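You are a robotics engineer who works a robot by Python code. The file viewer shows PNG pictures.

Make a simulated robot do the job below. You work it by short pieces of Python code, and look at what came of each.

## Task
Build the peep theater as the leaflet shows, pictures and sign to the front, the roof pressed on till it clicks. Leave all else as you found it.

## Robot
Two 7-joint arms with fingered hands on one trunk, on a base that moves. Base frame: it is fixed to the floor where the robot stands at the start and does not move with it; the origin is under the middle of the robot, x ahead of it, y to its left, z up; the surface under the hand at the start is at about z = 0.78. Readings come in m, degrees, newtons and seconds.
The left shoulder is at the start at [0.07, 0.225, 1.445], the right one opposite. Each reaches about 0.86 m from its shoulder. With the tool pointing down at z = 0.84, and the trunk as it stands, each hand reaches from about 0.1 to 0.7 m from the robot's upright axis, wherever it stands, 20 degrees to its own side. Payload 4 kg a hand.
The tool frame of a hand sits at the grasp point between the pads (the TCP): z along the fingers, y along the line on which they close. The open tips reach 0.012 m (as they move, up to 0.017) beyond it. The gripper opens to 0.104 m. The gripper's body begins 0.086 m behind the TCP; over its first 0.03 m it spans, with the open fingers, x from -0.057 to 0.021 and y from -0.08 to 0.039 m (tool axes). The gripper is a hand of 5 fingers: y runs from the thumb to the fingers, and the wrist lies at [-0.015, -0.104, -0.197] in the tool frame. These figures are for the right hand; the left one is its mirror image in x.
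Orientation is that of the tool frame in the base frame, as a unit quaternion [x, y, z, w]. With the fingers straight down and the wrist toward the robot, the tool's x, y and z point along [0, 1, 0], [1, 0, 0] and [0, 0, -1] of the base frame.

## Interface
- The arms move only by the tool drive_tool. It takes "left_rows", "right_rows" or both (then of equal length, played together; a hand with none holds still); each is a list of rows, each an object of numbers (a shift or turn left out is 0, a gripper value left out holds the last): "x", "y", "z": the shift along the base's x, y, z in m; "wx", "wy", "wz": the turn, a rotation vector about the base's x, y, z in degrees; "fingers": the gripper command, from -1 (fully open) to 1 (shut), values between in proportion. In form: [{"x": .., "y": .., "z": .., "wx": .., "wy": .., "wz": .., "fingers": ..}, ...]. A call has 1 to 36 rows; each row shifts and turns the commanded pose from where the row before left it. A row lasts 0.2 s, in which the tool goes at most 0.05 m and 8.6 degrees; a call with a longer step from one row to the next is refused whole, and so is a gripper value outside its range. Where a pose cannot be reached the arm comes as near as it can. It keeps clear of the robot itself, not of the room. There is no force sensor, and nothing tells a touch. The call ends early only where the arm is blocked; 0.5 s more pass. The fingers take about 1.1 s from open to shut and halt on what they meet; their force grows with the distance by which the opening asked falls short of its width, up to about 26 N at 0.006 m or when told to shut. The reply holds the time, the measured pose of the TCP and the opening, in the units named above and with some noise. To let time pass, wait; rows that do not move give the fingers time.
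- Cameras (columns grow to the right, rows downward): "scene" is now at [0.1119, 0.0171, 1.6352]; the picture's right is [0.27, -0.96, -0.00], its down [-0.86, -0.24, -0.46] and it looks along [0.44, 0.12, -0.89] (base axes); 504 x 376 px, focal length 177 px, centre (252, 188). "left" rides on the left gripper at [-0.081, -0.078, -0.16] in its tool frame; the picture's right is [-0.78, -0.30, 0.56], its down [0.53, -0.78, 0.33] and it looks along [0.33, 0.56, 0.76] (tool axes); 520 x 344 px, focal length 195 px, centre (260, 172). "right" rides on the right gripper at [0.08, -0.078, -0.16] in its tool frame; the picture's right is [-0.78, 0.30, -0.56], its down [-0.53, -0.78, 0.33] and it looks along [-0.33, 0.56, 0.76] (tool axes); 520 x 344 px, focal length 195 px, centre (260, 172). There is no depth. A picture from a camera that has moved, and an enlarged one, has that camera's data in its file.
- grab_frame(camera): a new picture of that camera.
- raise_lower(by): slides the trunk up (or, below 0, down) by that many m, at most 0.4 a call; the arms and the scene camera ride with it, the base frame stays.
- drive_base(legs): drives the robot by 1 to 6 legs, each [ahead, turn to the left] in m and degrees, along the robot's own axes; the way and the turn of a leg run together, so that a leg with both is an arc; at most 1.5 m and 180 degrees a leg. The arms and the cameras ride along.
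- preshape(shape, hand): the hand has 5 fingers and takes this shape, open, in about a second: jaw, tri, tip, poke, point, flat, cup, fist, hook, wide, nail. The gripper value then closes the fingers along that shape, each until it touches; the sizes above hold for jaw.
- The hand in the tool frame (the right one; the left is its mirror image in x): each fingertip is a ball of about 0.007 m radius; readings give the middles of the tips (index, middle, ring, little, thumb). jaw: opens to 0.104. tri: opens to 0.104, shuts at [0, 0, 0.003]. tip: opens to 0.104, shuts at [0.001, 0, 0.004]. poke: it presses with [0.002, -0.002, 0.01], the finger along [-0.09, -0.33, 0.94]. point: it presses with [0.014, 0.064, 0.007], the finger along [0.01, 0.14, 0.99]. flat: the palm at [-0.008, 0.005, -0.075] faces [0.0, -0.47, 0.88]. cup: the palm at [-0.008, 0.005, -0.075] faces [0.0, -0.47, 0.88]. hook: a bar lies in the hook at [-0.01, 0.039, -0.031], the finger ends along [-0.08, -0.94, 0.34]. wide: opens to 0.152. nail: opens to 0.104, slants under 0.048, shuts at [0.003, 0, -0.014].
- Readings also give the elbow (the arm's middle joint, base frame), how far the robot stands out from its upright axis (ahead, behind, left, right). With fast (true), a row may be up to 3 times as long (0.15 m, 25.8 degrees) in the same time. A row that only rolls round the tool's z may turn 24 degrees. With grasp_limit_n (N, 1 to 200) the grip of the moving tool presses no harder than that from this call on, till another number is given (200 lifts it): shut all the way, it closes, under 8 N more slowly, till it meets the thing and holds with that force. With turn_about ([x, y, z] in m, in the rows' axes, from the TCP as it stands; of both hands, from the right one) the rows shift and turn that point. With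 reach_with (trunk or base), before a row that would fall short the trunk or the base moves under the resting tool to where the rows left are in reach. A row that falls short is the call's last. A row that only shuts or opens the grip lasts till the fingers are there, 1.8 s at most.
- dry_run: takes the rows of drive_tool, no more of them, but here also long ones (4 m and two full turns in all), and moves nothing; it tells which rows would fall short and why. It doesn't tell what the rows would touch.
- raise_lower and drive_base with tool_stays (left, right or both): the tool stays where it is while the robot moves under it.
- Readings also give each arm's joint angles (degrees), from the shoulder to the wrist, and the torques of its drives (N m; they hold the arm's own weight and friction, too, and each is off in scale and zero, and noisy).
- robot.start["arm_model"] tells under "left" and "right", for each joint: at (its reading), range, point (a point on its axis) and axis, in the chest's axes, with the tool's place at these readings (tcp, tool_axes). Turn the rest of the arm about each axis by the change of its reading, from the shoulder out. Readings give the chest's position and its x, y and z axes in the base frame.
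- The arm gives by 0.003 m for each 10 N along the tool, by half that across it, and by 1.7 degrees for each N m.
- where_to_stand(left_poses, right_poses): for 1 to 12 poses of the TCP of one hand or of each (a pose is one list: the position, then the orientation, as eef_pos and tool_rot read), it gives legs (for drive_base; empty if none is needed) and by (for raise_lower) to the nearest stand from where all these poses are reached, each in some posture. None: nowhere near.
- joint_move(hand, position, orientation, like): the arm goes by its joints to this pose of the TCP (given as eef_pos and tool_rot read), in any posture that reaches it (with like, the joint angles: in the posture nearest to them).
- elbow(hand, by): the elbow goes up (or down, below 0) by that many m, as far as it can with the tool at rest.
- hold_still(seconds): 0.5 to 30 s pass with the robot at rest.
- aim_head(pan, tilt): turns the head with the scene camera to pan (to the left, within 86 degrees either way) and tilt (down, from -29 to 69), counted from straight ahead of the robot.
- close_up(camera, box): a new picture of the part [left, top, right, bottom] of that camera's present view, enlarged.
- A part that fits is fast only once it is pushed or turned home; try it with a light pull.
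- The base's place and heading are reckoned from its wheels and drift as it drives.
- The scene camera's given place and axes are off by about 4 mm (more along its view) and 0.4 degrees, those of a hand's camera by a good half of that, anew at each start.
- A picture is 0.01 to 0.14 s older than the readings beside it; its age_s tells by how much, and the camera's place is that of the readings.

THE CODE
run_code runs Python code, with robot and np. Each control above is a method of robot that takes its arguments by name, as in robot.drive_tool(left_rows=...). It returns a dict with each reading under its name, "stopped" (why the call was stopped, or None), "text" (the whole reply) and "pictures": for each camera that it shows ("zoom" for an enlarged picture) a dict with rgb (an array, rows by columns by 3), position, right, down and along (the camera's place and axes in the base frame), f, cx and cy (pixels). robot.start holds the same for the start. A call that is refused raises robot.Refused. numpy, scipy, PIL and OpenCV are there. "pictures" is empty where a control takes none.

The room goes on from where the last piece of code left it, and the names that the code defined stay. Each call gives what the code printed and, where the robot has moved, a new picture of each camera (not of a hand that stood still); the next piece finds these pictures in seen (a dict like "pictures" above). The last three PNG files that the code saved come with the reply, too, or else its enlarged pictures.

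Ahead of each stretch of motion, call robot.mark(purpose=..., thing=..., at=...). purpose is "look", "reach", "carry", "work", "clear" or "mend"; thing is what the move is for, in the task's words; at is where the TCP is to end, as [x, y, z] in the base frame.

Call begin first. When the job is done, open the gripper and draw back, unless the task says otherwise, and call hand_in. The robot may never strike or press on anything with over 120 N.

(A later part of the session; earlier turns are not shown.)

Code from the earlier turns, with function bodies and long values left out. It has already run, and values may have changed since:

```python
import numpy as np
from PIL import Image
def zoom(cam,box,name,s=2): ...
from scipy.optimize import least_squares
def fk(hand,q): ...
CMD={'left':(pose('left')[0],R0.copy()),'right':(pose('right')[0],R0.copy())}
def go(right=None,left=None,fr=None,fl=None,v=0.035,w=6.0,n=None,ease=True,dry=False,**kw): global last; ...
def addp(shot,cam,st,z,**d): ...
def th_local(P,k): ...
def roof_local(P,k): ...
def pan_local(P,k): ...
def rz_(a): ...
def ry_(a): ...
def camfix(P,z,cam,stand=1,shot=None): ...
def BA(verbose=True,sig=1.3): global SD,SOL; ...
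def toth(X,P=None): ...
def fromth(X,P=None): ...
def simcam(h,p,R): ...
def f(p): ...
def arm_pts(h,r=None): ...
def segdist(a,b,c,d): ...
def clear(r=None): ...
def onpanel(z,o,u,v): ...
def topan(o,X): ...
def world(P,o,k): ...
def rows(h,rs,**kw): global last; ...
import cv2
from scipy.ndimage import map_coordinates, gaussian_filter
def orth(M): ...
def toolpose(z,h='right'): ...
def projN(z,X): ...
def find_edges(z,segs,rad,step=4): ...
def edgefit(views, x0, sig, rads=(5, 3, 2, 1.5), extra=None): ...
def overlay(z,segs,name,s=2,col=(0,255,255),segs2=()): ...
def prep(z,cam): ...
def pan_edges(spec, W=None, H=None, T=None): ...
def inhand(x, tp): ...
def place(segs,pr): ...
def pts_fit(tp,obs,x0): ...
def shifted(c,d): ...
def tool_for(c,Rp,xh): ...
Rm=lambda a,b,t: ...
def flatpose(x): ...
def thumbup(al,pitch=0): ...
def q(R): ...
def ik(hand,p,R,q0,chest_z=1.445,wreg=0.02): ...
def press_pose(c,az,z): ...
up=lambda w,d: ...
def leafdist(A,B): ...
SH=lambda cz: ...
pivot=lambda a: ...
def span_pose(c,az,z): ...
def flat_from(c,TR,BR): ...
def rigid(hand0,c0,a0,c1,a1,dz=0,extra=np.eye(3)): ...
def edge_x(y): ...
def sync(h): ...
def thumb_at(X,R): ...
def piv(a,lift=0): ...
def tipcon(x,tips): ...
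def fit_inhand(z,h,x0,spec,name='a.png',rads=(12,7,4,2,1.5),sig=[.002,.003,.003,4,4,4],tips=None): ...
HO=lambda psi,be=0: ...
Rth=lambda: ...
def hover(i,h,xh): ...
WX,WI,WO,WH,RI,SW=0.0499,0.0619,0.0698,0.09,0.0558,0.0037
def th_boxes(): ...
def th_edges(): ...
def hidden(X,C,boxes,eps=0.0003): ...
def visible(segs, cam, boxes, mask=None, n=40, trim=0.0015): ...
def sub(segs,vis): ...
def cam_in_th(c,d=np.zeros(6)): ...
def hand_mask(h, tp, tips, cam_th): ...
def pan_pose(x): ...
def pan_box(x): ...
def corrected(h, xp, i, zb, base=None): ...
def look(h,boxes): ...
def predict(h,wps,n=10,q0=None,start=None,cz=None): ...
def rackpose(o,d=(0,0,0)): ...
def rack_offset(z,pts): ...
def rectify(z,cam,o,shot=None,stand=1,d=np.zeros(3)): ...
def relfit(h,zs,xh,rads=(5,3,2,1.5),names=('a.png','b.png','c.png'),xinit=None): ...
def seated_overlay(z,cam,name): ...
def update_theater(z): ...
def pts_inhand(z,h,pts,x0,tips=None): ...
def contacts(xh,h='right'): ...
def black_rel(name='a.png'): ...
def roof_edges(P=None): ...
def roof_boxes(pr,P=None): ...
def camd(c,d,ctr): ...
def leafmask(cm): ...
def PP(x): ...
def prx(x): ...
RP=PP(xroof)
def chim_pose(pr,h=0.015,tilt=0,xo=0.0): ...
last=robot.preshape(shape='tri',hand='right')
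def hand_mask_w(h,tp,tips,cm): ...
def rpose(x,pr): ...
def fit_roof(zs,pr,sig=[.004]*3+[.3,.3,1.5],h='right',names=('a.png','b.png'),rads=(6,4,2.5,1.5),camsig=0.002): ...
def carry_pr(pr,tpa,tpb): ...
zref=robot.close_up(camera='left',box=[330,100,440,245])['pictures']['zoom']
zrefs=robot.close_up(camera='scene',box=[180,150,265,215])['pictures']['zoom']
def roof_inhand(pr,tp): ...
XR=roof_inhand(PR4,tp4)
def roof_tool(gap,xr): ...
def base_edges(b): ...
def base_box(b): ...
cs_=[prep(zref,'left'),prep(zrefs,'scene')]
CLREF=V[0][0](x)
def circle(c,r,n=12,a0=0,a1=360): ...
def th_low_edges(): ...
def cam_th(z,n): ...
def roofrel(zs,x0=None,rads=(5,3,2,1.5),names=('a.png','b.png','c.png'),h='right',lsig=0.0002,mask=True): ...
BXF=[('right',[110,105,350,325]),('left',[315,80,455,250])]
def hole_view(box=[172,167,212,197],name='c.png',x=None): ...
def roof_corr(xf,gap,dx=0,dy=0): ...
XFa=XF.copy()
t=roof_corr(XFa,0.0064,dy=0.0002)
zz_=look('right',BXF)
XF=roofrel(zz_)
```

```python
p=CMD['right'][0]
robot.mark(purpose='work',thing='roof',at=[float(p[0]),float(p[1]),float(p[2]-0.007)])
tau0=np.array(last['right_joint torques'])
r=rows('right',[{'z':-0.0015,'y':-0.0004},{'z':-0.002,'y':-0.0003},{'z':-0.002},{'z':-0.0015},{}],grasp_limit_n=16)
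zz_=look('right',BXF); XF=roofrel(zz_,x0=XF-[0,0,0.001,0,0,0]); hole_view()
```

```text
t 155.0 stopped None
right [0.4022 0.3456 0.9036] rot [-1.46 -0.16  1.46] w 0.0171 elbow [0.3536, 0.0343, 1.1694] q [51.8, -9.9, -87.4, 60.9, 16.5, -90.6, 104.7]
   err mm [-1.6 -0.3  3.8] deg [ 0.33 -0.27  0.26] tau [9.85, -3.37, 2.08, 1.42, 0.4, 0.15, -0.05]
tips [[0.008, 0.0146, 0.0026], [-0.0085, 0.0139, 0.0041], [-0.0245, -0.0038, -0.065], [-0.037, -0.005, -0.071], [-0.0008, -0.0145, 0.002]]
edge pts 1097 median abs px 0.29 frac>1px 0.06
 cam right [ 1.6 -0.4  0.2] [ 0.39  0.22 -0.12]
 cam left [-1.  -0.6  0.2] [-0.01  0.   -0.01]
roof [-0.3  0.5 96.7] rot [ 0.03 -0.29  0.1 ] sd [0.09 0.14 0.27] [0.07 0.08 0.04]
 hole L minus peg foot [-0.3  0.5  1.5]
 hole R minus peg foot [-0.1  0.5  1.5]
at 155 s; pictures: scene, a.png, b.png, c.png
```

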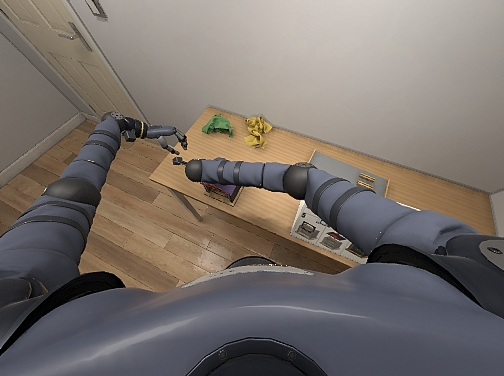

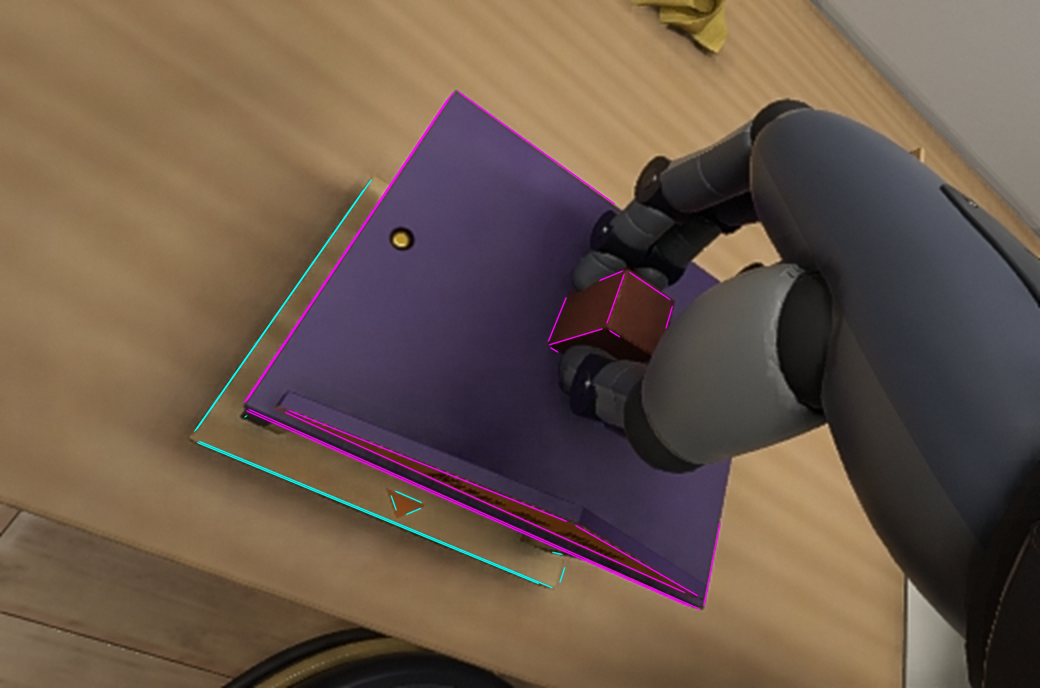

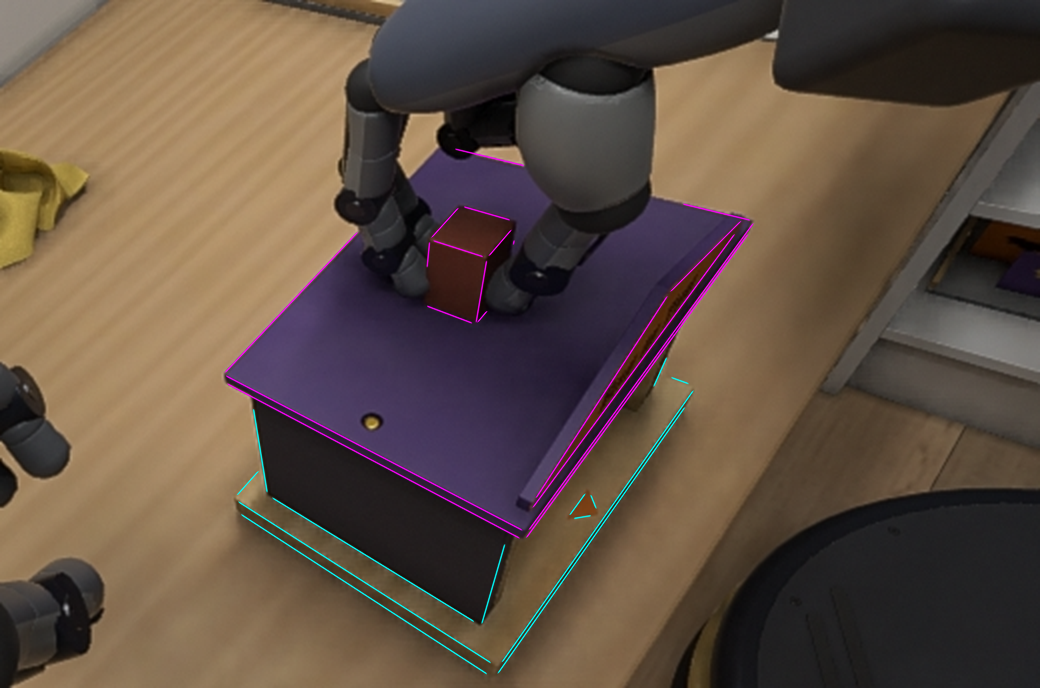

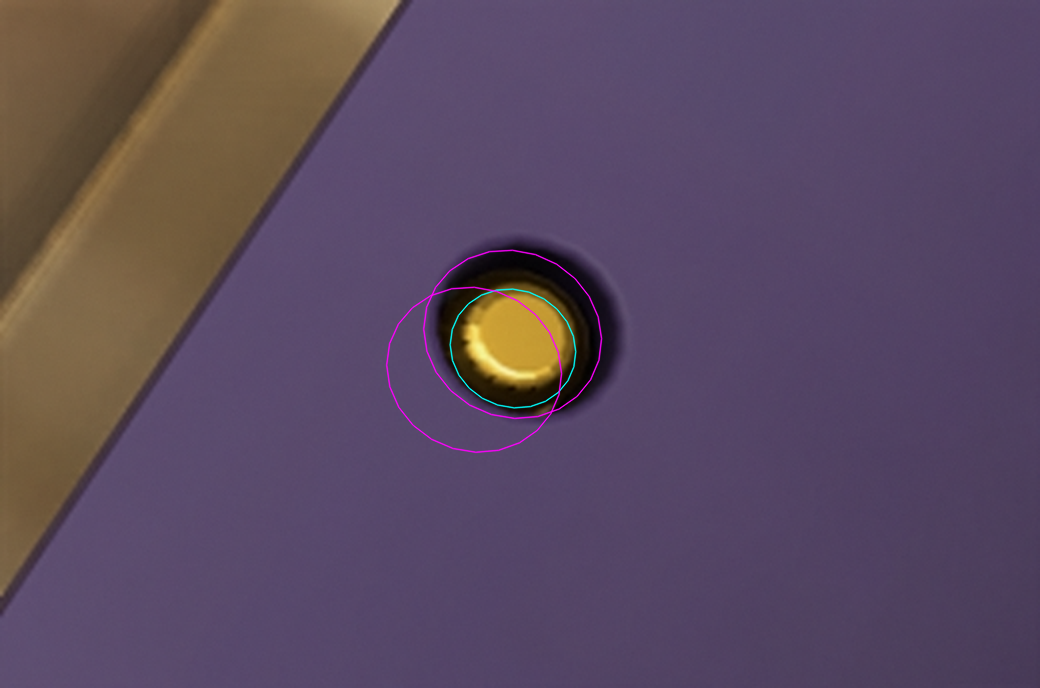

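```python
PB=[358,168,388,198]
def peg_left(name): 
    return zoom('left',PB,name)
pl0=peg_left('p0.png'); XF0=XF.copy()
r=rows('right',[{'z':-0.0015},{'z':-0.002},{'z':-0.0015},{}])
zz_=look('right',BXF); XF=roofrel(zz_,x0=XF); hole_view(name='b.png')
pl1=peg_left('p1.png')
Image.fromarray(np.hstack([np.asarray(pl0['rgb'])[:,90:430],np.asarray(pl1['rgb'])[:,90:430]]).astype(np.uint8)).resize((1360,688),Image.LANCZOS).save('c.png')
```

```text
t 155.9 stopped None
right [0.4011 0.3461 0.9048] rot [-1.46 -0.32  1.46] w 0.0171 elbow [0.3501, 0.0379, 1.1686] q [51.6, -10.2, -87.4, 60.3, 16.2, -90.1, 104.7]
   err mm [-2.7  0.2 10. ] deg [ 0.33 -0.44  0.26] tau [6.42, -2.49, 1.23, 0.05, 0.95, 0.71, -0.09]
tips [[0.008, 0.0146, 0.0026], [-0.0085, 0.0139, 0.0041], [-0.0245, -0.0038, -0.065], [-0.037, -0.005, -0.071], [-0.0008, -0.0145, 0.002]]
edge pts 1100 median abs px 0.29 frac>1px 0.05
 cam right [ 1.1  0.  -0.3] [ 0.43  0.15 -0.01]
 cam left [-1.2 -1.   0.5] [-0.01 -0.    0.  ]
roof [-0.3  0.6 96.8] rot [-0.04 -0.28  0.06] sd [0.09 0.14 0.32] [0.08 0.08 0.04]
 hole L minus peg foot [-0.3  0.6  1.6]
 hole R minus peg foot [-0.2  0.6  1.7]
at 156 s; pictures: scene, b.png, p1.png, c.png
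```

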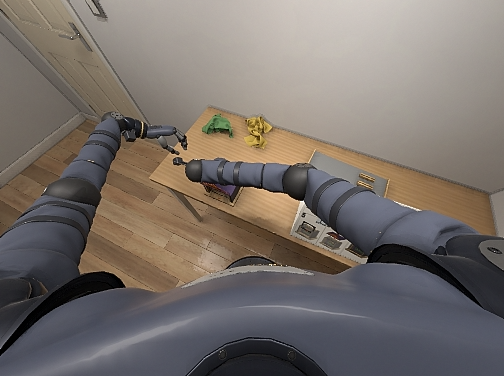

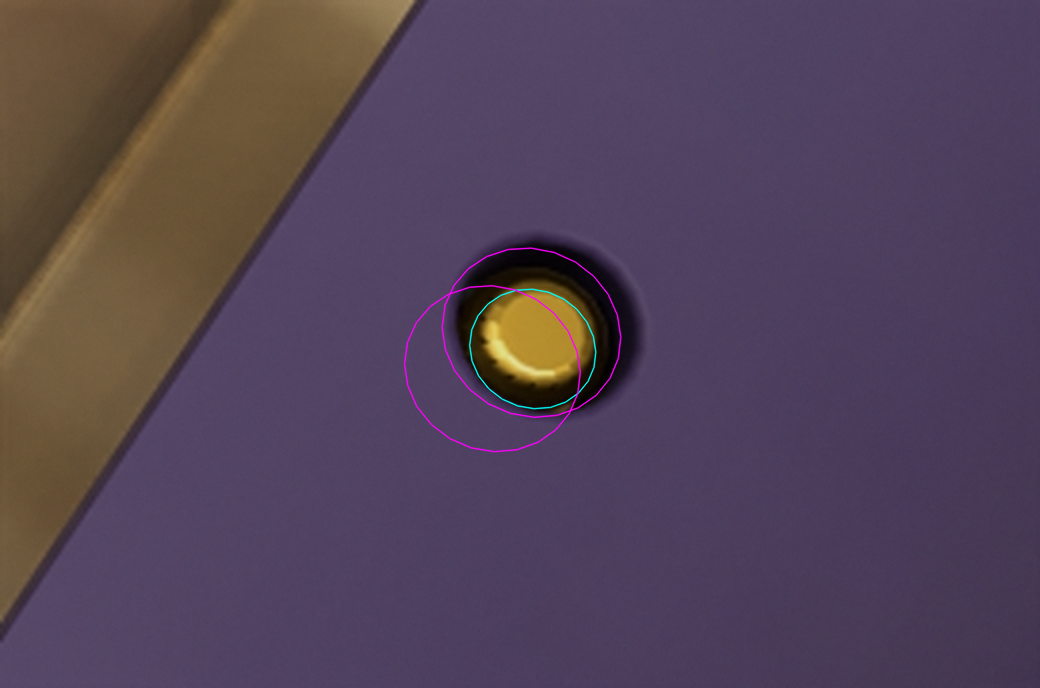

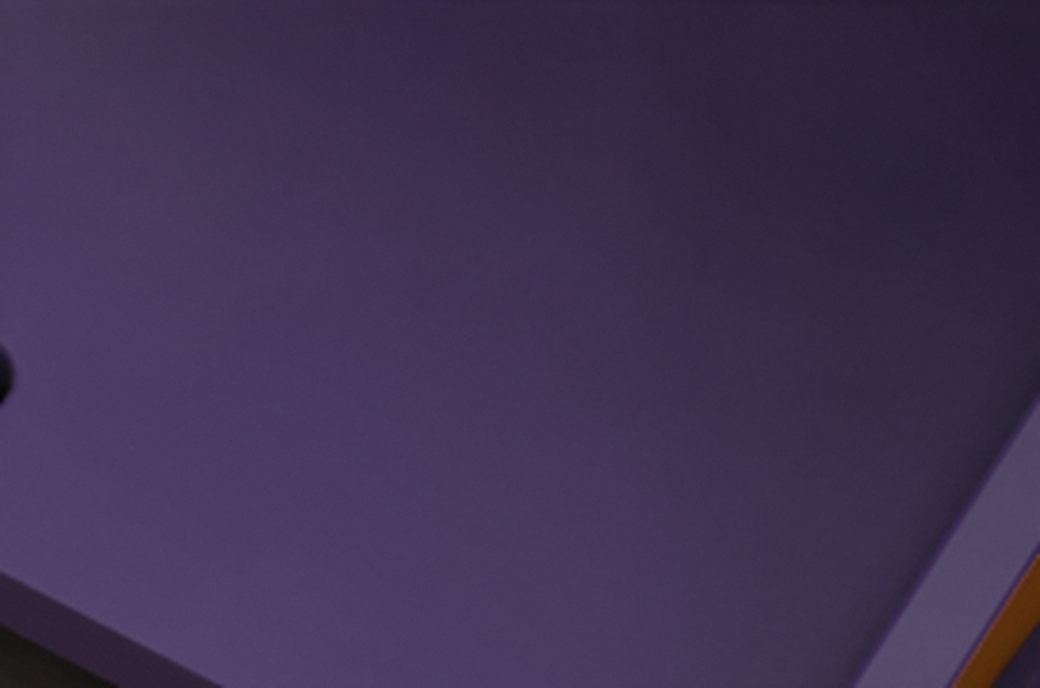

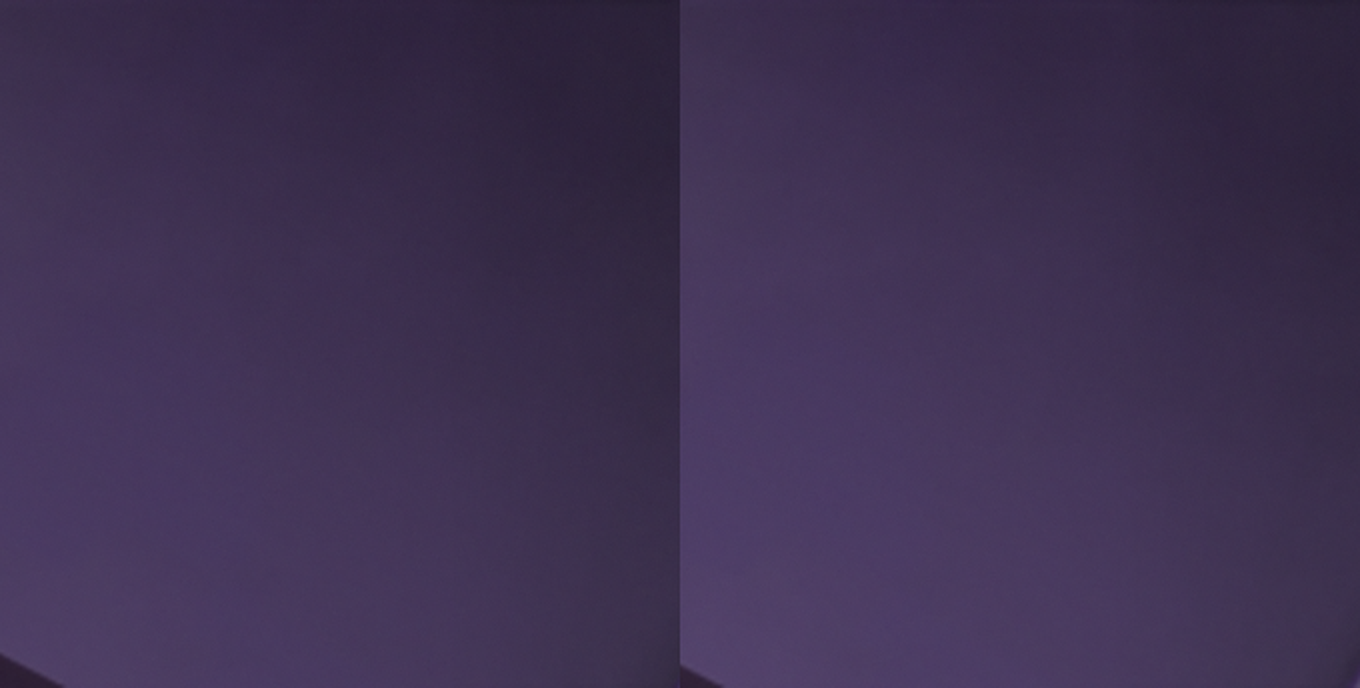

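```python
pl1=zoom('left',[340,168,370,198],'a.png')
pr1=zoom('right',[172,167,212,197],'b.png')
# crops of the bare pegs from the reference pictures
def crop(z,c,r,s):
    im=Image.fromarray(np.asarray(z['rgb']).astype(np.uint8)); return np.array(im.crop((c[0]-r,c[1]-r,c[0]+r,c[1]+r)).resize((2*r*s,2*r*s),Image.BICUBIC))
x=roofrel.x
CSREF=cam_in_th(cs_[1],np.array([0.0006,-0.0021,-0.0003,0.1337,-0.0138,-0.1502]))
tiles=[]
for cam,z in ((CLREF,zref),(CSREF,zrefs)):
    row=[]
    for s in (1,-1):
        q=projN(cam,[[0,s*0.0657,WH+0.002]])[0].round().astype(int); im=np.ascontiguousarray(crop(z,q,16,14))
        for segs,col in ((circle([0,s*0.0657,WH],0.003,24),(0,255,255)),(circle([0,s*0.0657,WH+0.005],0.002,24),(255,0,255)),([(np.array([-0.02,s*WO,WH]),np.array([0.02,s*WO,WH])),(np.array([-0.02,s*WI,WH]),np.array([0.02,s*WI,WH]))],(0,255,0))):
            for A,B in segs:
                a,b=(projN(cam,[A,B])-(q-16))*14-0.5; cv2.line(im,tuple(int(round(v)) for v in a),tuple(int(round(v)) for v in b),col,1,cv2.LINE_AA)
        row.append(im)
    tiles.append(np.hstack(row))
Image.fromarray(np.vstack(tiles)).save('c.png')
```

```text
at 156 s; pictures: a.png, b.png, c.png
```

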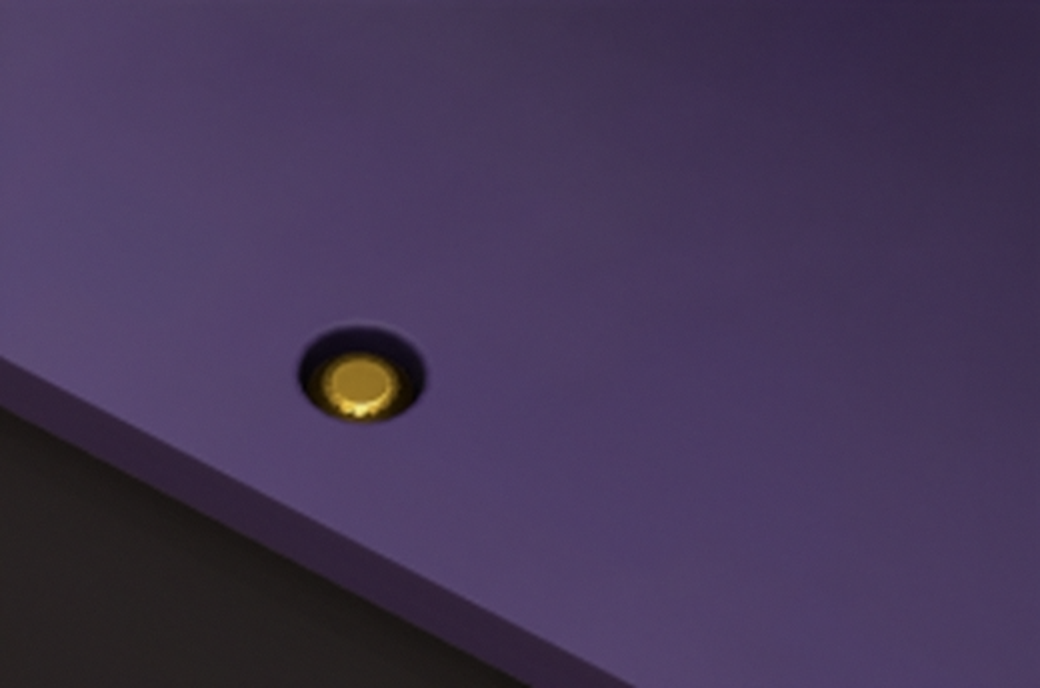

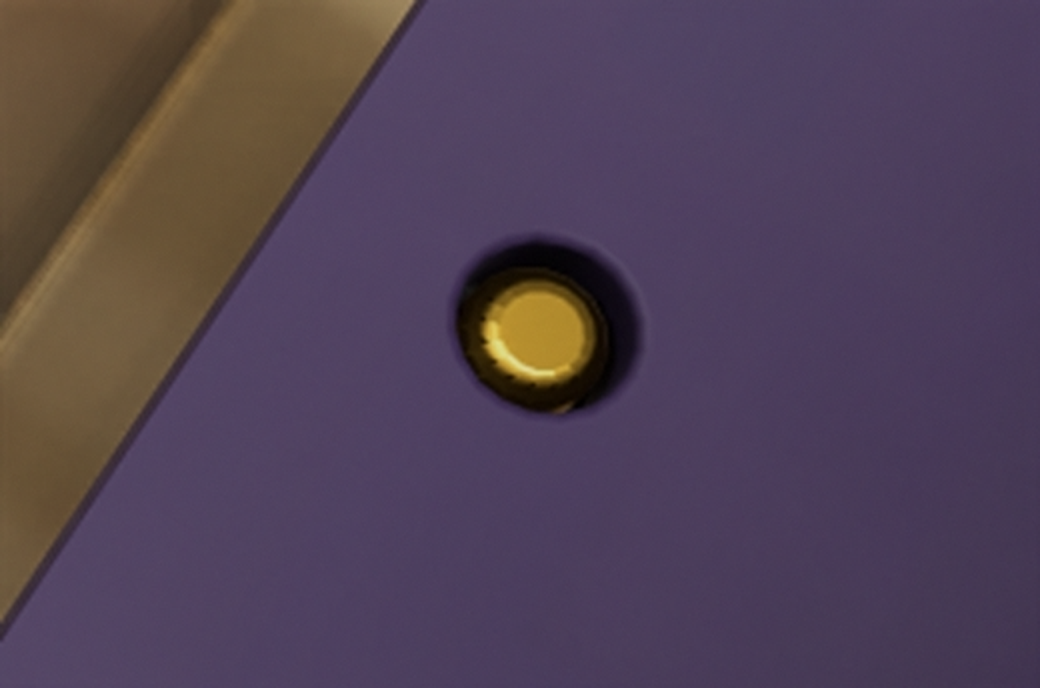

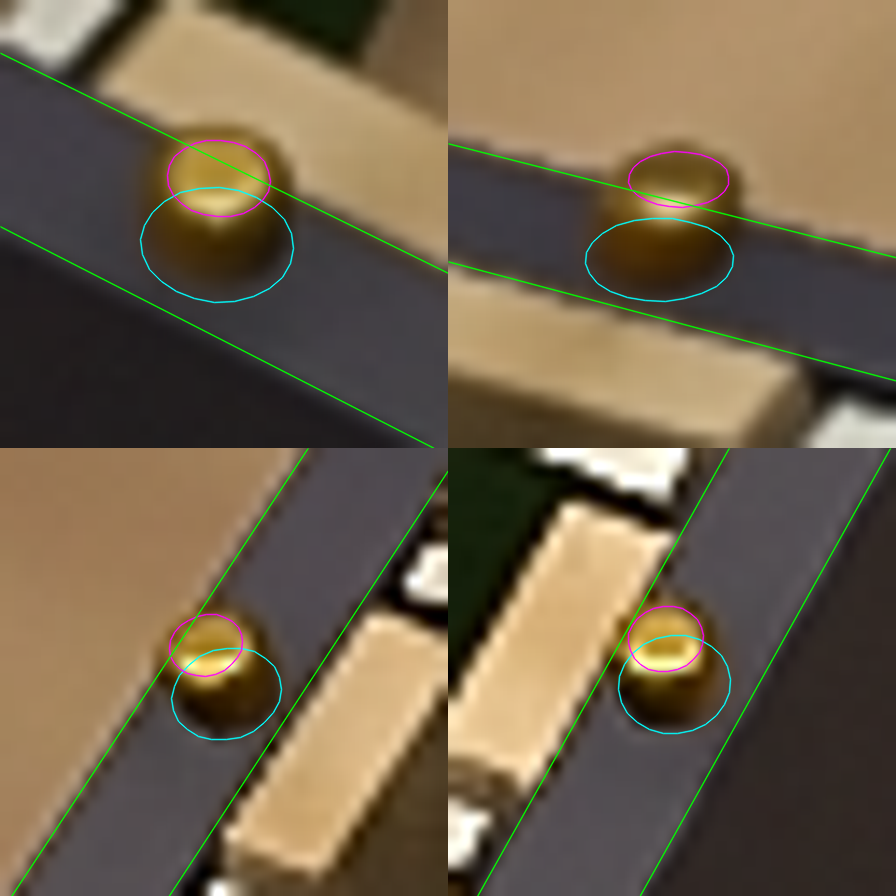

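```python
x=roofrel.x
def withimg(c,z): 
    o=dict(c); o.update({k:z[k] for k in ('rgb','f','cx','cy')}); return o
cl_=withimg(roofrel.V[1][0](x),pl1); cr_=withimg(roofrel.V[0][0](x),pr1)
def tri2(ql,qr):
    s=least_squares(lambda P:np.r_[projN(cl_,[P])[0]*2-ql,projN(cr_,[P])[0]*2-qr],[0,0.0657,0.096]); return s.x,s.fun
H,e1=tri2([362,371.5],[548,326]); Pg,e2=tri2([361,383],[544,331])
print('hole',(H*1000).round(2),e1.round(1),'peg',(Pg*1000).round(2),e2.round(1),'diff',((Pg-H)*1000).round(2))
im=np.asarray(pl1['rgb'],float)
for col in (40,90,140,190):
    prof=im[:,col-2:col+3].mean(1).sum(1)
    g=np.gradient(gaussian_filter(prof,1.0)); a=int(178+col*0.52)
    seg=-g[a-12:a+45]; pk=[i+a-12 for i in range(1,len(seg)-1) if seg[i]>seg[i-1] and seg[i]>=seg[i+1] and seg[i]>2]
    out=[]
    for k in pk:
        d=g[k-1]-2*g[k]+g[k+1]; v=k+0.5+0.5*(g[k-1]-g[k+1])/d
        s=least_squares(lambda u:projN(cl_,[[u[0],0.0763+x[1],u[1]]])[0]-[col+0.5,v],[0,0.095]); out.append((s.x*1000).round(2).tolist())
    print(col,out)
```

```text
hole [ 0.08 65.95 97.06] [-0.4 -0.5 -0.3  0.3] peg [ 0.32 65.84 95.71] [-2.2 -2.5 -1.4  1.7] diff [ 0.24 -0.11 -1.35]
40 [[12.17, 97.31], [12.39, 91.53]]
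90 [[5.24, 97.3], [5.35, 91.56]]
140 [[-1.48, 97.31], [-1.46, 91.53]]
190 [[-7.98, 97.31], [-8.07, 91.51]]
at 156 s; pictures: none, as the robot has not moved
```

```python
def force(tau_ref,r=None,h='right'):
    r=r or last; q=np.array(r[h+'_joint angles']); A=np.array(r['chest axes']).T; p0=fk(h,q)[0]
    J=np.array([A@(fk(h,q+np.eye(7)[i]*0.01)[0]-p0)/np.radians(0.01) for i in range(7)])
    F=np.linalg.lstsq(J,np.array(r[h+'_joint torques'])-tau_ref,rcond=None)[0]; return F.round(1),(J@F-(np.array(r[h+'_joint torques'])-tau_ref)).round(2)
TAUF=np.mean([[15.14,-4.47,4.22,3.36,-0.95,-0.21,0.08],[14.93,-5.42,4.19,3.05,-0.93,-0.12,-0.04],[15.87,-5.6,4.45,2.98,-0.85,-0.09,0.0]],0)
print(force(TAUF))
for tt in ([13.89,-4.97,3.52,2.62,-0.7,0.05,0.01],[9.85,-3.37,2.08,1.42,0.4,0.15,-0.05]):
    rr=dict(last); rr['right_joint torques']=tt; print(force(TAUF,rr))
```

```text
(array([ -0.1,   2.8, -20.8]), array([ 0.06,  0.2 , -0.09,  0.29,  0.14,  0.18,  0.03]))
(array([-0. ,  0.9, -3.7]), array([-0.05,  0.12,  0.26,  0.1 ,  0.12,  0.08,  0.01]))
(array([ -0.7,   0.3, -11.8]), array([-0.07,  0.08,  0.23,  0.07,  0.02,  0.05, -0.03]))
at 156 s; pictures: none, as the robot has not moved
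```

```python
r=rows('right',[{'z':-0.002},{'z':-0.0025,'y':-0.0004},{'z':-0.0025},{}],grasp_limit_n=22)
print(force(TAUF))
zz_=look('right',BXF); XF=roofrel(zz_,x0=XF)
pl2=zoom('left',[340,168,370,198],'b.png'); pr2=zoom('right',[172,167,212,197],'c.png')
```

```text
t 156.8 stopped None
right [0.401  0.3462 0.9044] rot [-1.05 -0.24  1.46] w 0.017 elbow [0.3501, 0.0379, 1.1686] q [51.4, -10.2, -87.2, 59.9, 16.0, -89.6, 104.7]
   err mm [-2.8  0.7 16.6] deg [ 0.74 -0.35  0.26] tau [1.8, -0.03, -0.34, -0.96, 2.04, 1.05, -0.15]
tips [[0.008, 0.0146, 0.0026], [-0.0079, 0.0138, 0.0028], [-0.0245, -0.0038, -0.065], [-0.037, -0.005, -0.071], [-0.0008, -0.0145, 0.002]]
(array([ -0.3,   2.2, -30.3]), array([ 0.11, -0.21, -0.18, -0.3 ,  0.12, -0.12, -0.02]))
edge pts 1090 median abs px 0.28 frac>1px 0.06
 cam right [ 1.5 -0.4  0.5] [ 0.37  0.26 -0.14]
 cam left [-2. -2.  1.] [-0.01 -0.   -0.01]
roof [-0.1  0.6 96.4] rot [-0.1  -0.22  0.06] sd [0.09 0.15 0.38] [0.08 0.08 0.04]
 hole L minus peg foot [-0.1  0.6  1.1]
 hole R minus peg foot [0.  0.6 1.3]
at 157 s; pictures: scene, a.png, b.png, c.png
```

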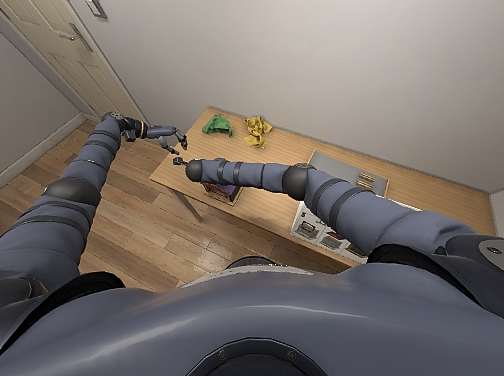

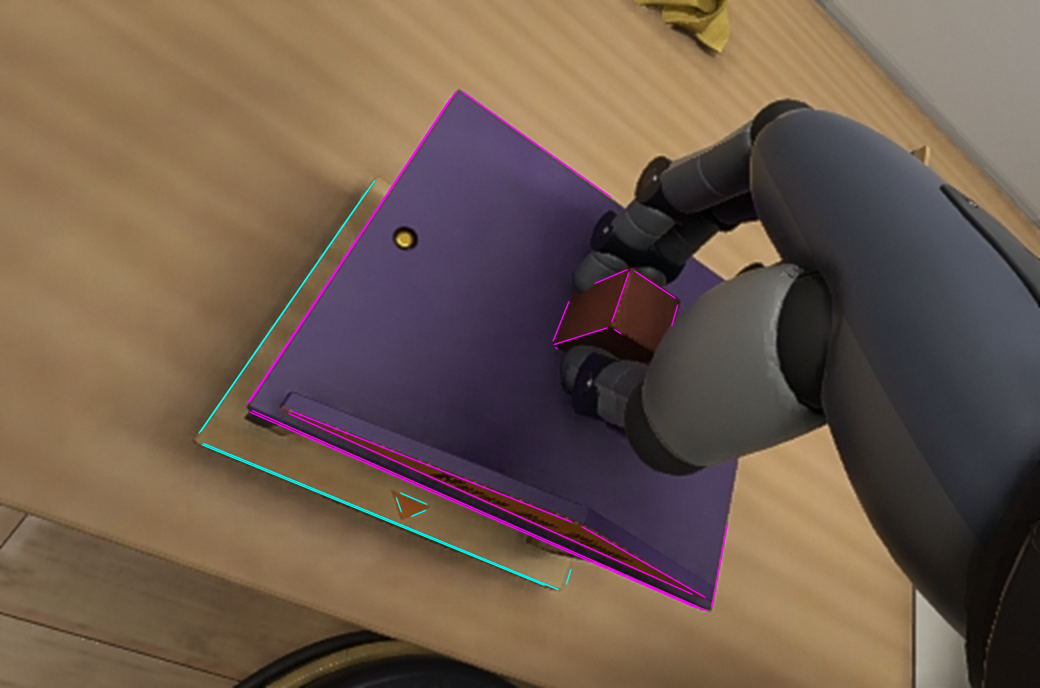

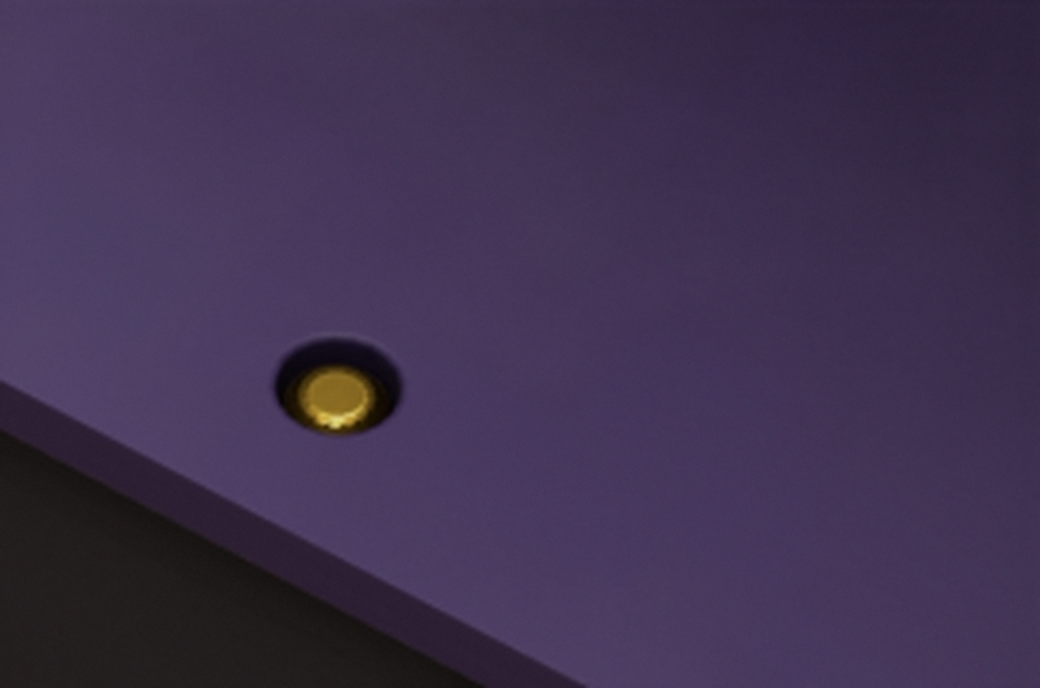

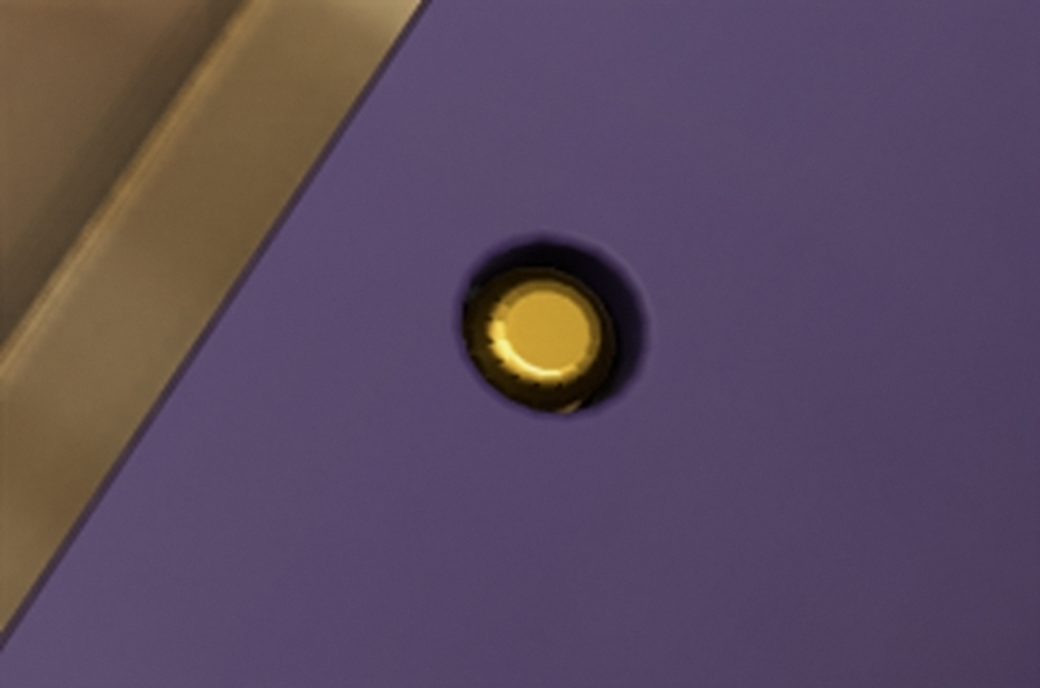

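```python
p=CMD['right'][0]
robot.mark(purpose='work',thing='roof',at=[float(p[0]),float(p[1]),float(p[2]+0.0225)])
r=rows('right',[{'z':0.005},{'z':0.007,'y':0.0005},{'z':0.005},{'z':0.003},{'z':0.0025},{}])
print(force(TAUF))
zz_=look('right',BXF); XF=roofrel(zz_,x0=XF,lsig=0.002,rads=(8,6,4,2.5,1.5),names=('x.png','a.png'))
pl3=zoom('left',[340,168,370,198],'b.png'); pr3=zoom('right',[172,167,212,197],'c.png')
```

```text
t 158.4 stopped None
right [0.4022 0.3458 0.9082] rot [-1.78 -0.16  1.46] w 0.0153 elbow [0.3555, 0.0328, 1.1706] q [52.6, -9.6, -88.1, 61.7, 17.8, -91.2, 105.1]
   err mm [-1.6 -0.2 -2.1] deg [ 0.01 -0.28  0.26] tau [17.0, -5.31, 4.61, 3.95, -1.36, -0.4, 0.1]
tips [[0.008, 0.0146, 0.0026], [-0.0085, 0.0132, 0.0038], [-0.0245, -0.0038, -0.065], [-0.037, -0.005, -0.071], [-0.0008, -0.0145, 0.002]]
(array([-0.1, -1.4,  4.5]), array([-0.04, -0.18,  0.26, -0.34,  0.11, -0.14, -0.1 ]))
edge pts 1108 median abs px 0.3 frac>1px 0.06
 cam right [ 1.3 -0.1 -2.4] [ 0.51  0.73 -0.52]
 cam left [ 0.5  1.3 -1.7] [ 0.11  0.88 -0.64]
roof [ 1.3  0.7 97.8] rot [ 0.    0.76 -0.05] sd [0.33 0.29 0.43] [0.17 0.2  0.05]
 hole L minus peg foot [1.3 0.7 2.6]
 hole R minus peg foot [1.2 0.7 2.6]
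at 159 s; pictures: scene, right, left, a.png, b.png, c.png
```

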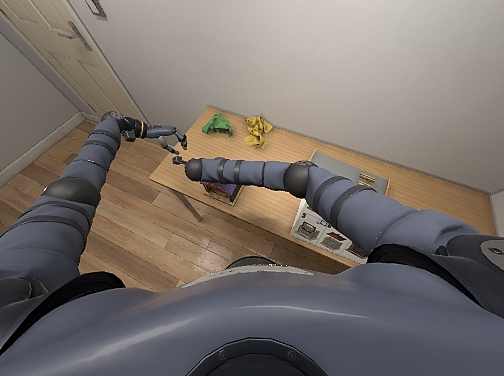

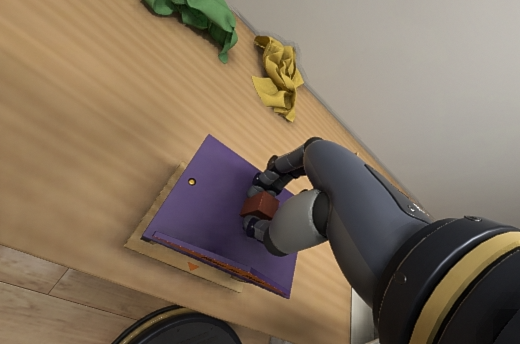

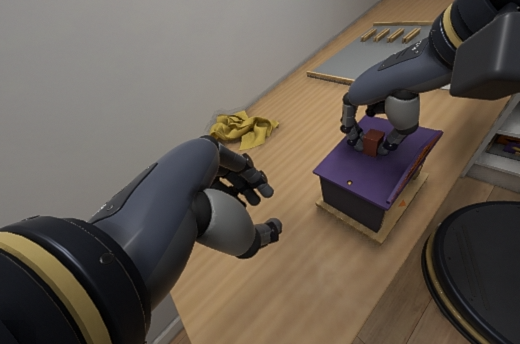

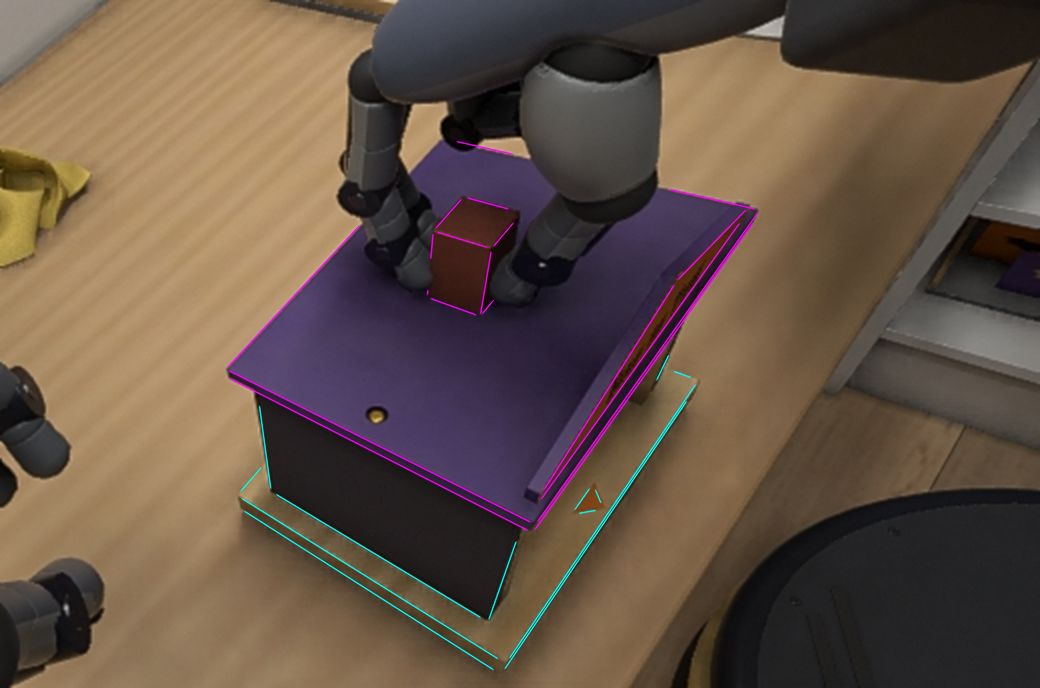

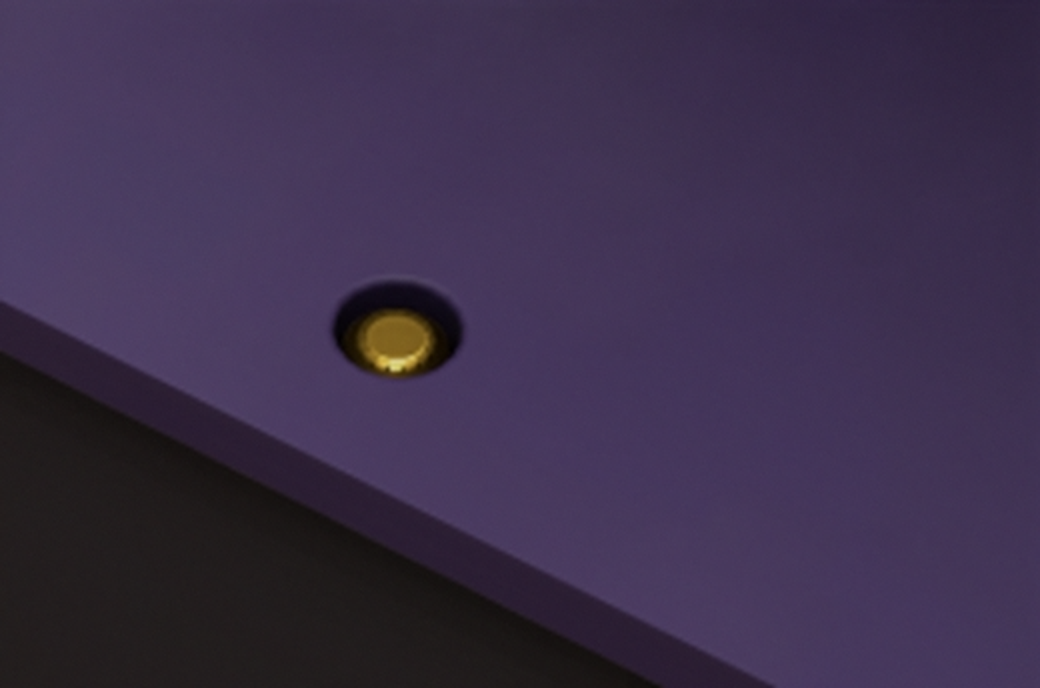

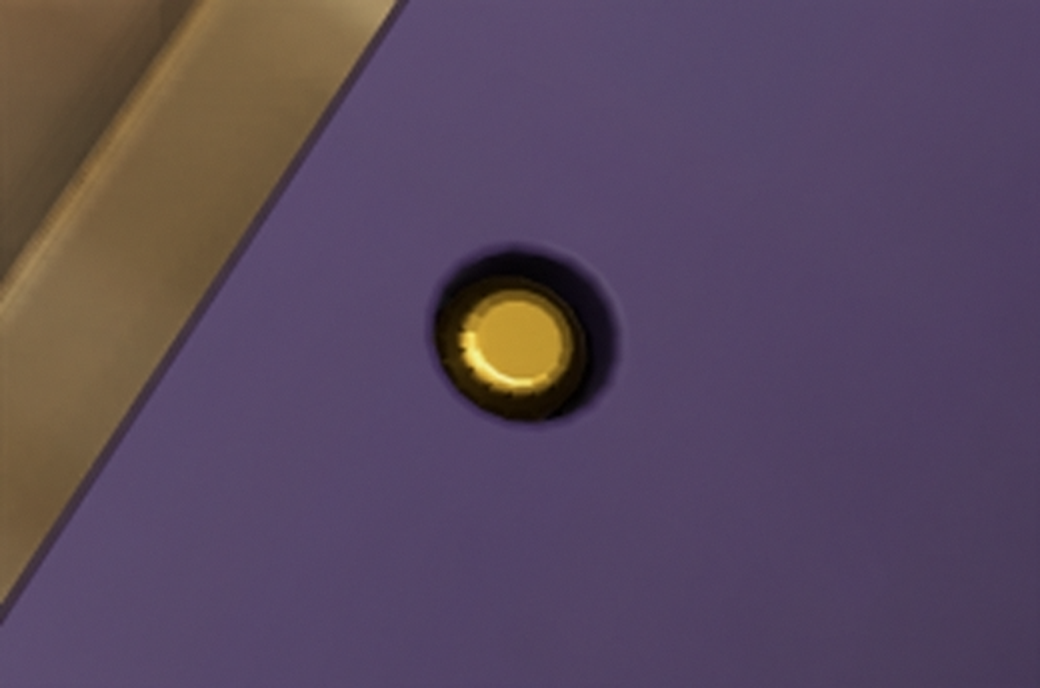

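```python
r=rows('right',[{'z':-0.002},{'z':-0.002},{'z':-0.0015}])
print(force(TAUF))
end=np.array([0.47,0.20,1.02])
robot.mark(purpose='clear',thing='roof',at=[float(v) for v in end])
r=rows('right',[{'fingers':0.3},{'z':0.008},{'z':0.016},{'z':0.02}])
p,R=CMD['right']
wayc=[(p+[0.012,-0.03,0.04],R),(end,R)]
predict('right',wayc,n=4); go(right=wayc,dry=True)
zl_=zoom('left',[315,80,455,250],'a.png'); zr_=zoom('right',[110,105,350,325],'b.png')
```

```text
t 159.3 stopped None
right [0.4019 0.3456 0.904 ] rot [-1.7  -0.08  1.38] w 0.0153 elbow [0.3555, 0.0365, 1.1704] q [52.3, -9.9, -88.2, 61.1, 17.5, -90.7, 105.3]
   err mm [-1.9 -0.4 -0.8] deg [ 0.09 -0.2   0.17] tau [14.11, -4.33, 3.7, 3.09, -0.64, -0.41, -0.03]
tips [[0.008, 0.0146, 0.0026], [-0.0085, 0.0132, 0.0038], [-0.0245, -0.0038, -0.065], [-0.037, -0.005, -0.071], [-0.0008, -0.0145, 0.002]]
(array([-0.7, -2.1, -1. ]), array([ 0.  , -0.15,  0.11, -0.26,  0.1 , -0.1 , -0.05]))
t 161.4 stopped None
right [0.4002 0.345  0.9462] rot [-1.78  0.    1.46] w 0.0372 elbow [0.3685, 0.0315, 1.1795] q [54.7, -8.1, -85.4, 68.2, 18.7, -96.9, 103.9]
   err mm [-3.6 -1.  -2.6] deg [ 0.01 -0.12  0.25] tau [15.63, -3.92, 4.86, 3.13, -0.75, -0.24, 0.07]
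tips [[0.0081, 0.0257, 0.0037], [-0.0088, 0.0242, 0.0033], [-0.0251, -0.0071, -0.0546], [-0.0361, -0.0078, -0.0628], [0.0001, -0.0258, 0.0028]]
[0.414 0.32  0.986] [  57.   -2.  -83.   79.   21. -103.  103.] 0.0 E [0.4  0.01 1.19] fore 0.162 upper 0.162 post 0.515
[0.429 0.286 1.003] [  58.    4.  -82.   88.   22. -106.  103.] 0.0 E [ 0.42 -0.02  1.19] fore 0.154 upper 0.154 post 0.489
[0.447 0.247 1.015] [  58.   12.  -80.   97.   23. -108.  102.] 0.0 E [ 0.44 -0.06  1.19] fore 0.151 upper 0.151 post 0.457
[0.47 0.2  1.02] [  57.   21.  -79.  104.   24. -107.  101.] 0.0 E [ 0.45 -0.11  1.2 ] fore 0.152 upper 0.152 post 0.417
7 every row is in reach
right fingertips at the last pose, as now bent (base frame): [[0.494, 0.207, 1.014], [0.493, 0.19, 1.015], [0.462, 0.176, 1.074], [0.461, 0.165, 1.082], [0.442, 0.198, 1.016]]
at 161 s; pictures: scene, right, a.png, b.png
```

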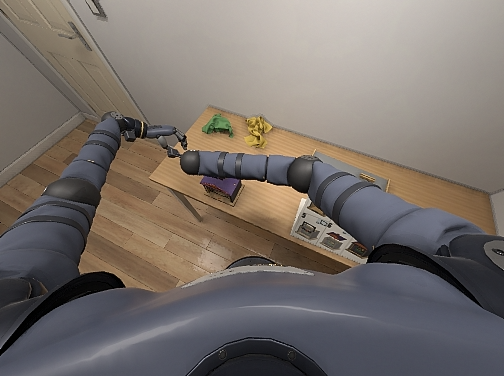

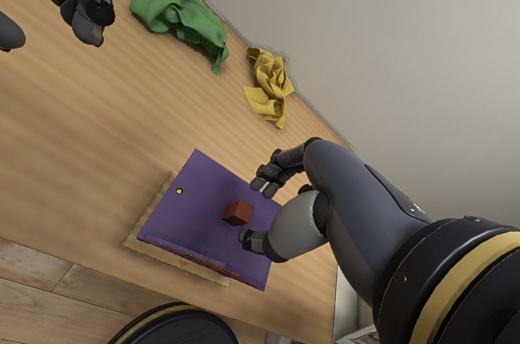

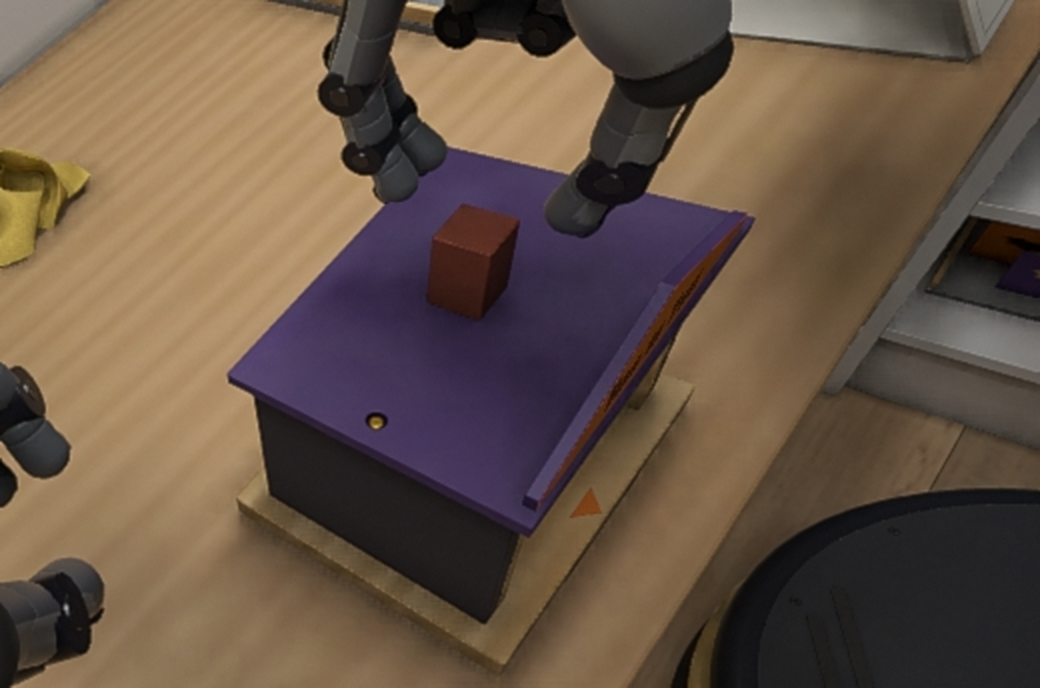

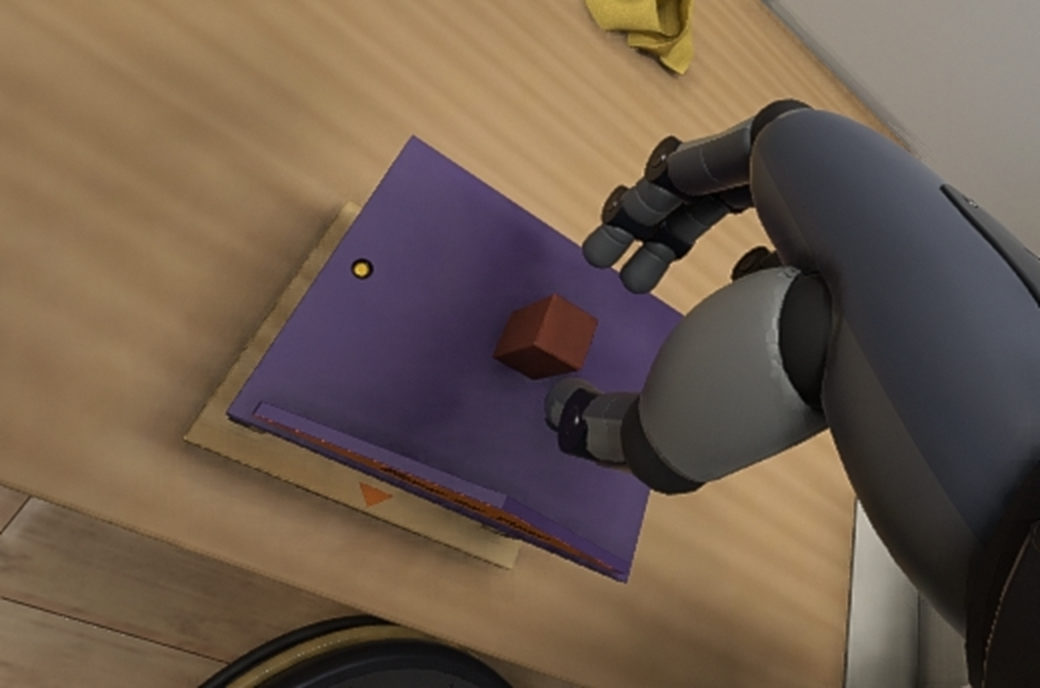

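```python
pl,Rl=CMD['left']
r=go(right=wayc,left=[(pl+[0,0.0,0.0],Rl)],fr=-1,fl=-1,n=7)
zs_=zoom('scene',[180,150,265,215],'a.png')
print(seen.keys() if 'seen' in globals() else None)
cr=robot.grab_frame(camera='right')['pictures']['right']
q=projN(cr,[fromth([0,-0.0657,0.096]),fromth([0,0.0657,0.096])]); print(q)
zp=zoom('right',[int(q[0,0]-20),int(q[0,1]-15),int(q[0,0]+20),int(q[0,1]+15)],'b.png')
zp2=zoom('left',[315,80,455,250],'c.png')
```

```text
t 163.4 stopped None
right [0.467  0.1981 1.0202] rot [-1.78  0.    1.46] w 0.1041 elbow [0.463, -0.1054, 1.2154] q [61.1, 21.6, -83.8, 105.5, 27.9, -105.6, 104.6]
   err mm [-3.  -1.9  0.2] deg [ 0.01 -0.12  0.25] tau [15.71, -0.77, 5.72, 2.17, -0.71, -0.29, -0.01]
left [0.407  0.5297 0.9783] rot [-21.4   -5.43 -27.65] w 0.0984 elbow [0.0765, 0.4808, 1.1967] q [51.8, 30.2, -39.0, 39.9, 99.3, -76.2, -64.3]
   err mm [-3.  -0.3 -1.7] deg [ 0.14 -0.09  0.02] tau [16.77, 4.9, 4.05, 3.59, 0.99, 0.08, -0.02]
dict_keys(['scene', 'right', 'left'])
[[119.617  244.7839]
 [-27.3517 184.1862]]
at 163 s; pictures: scene, right, left, a.png, b.png, c.png
```

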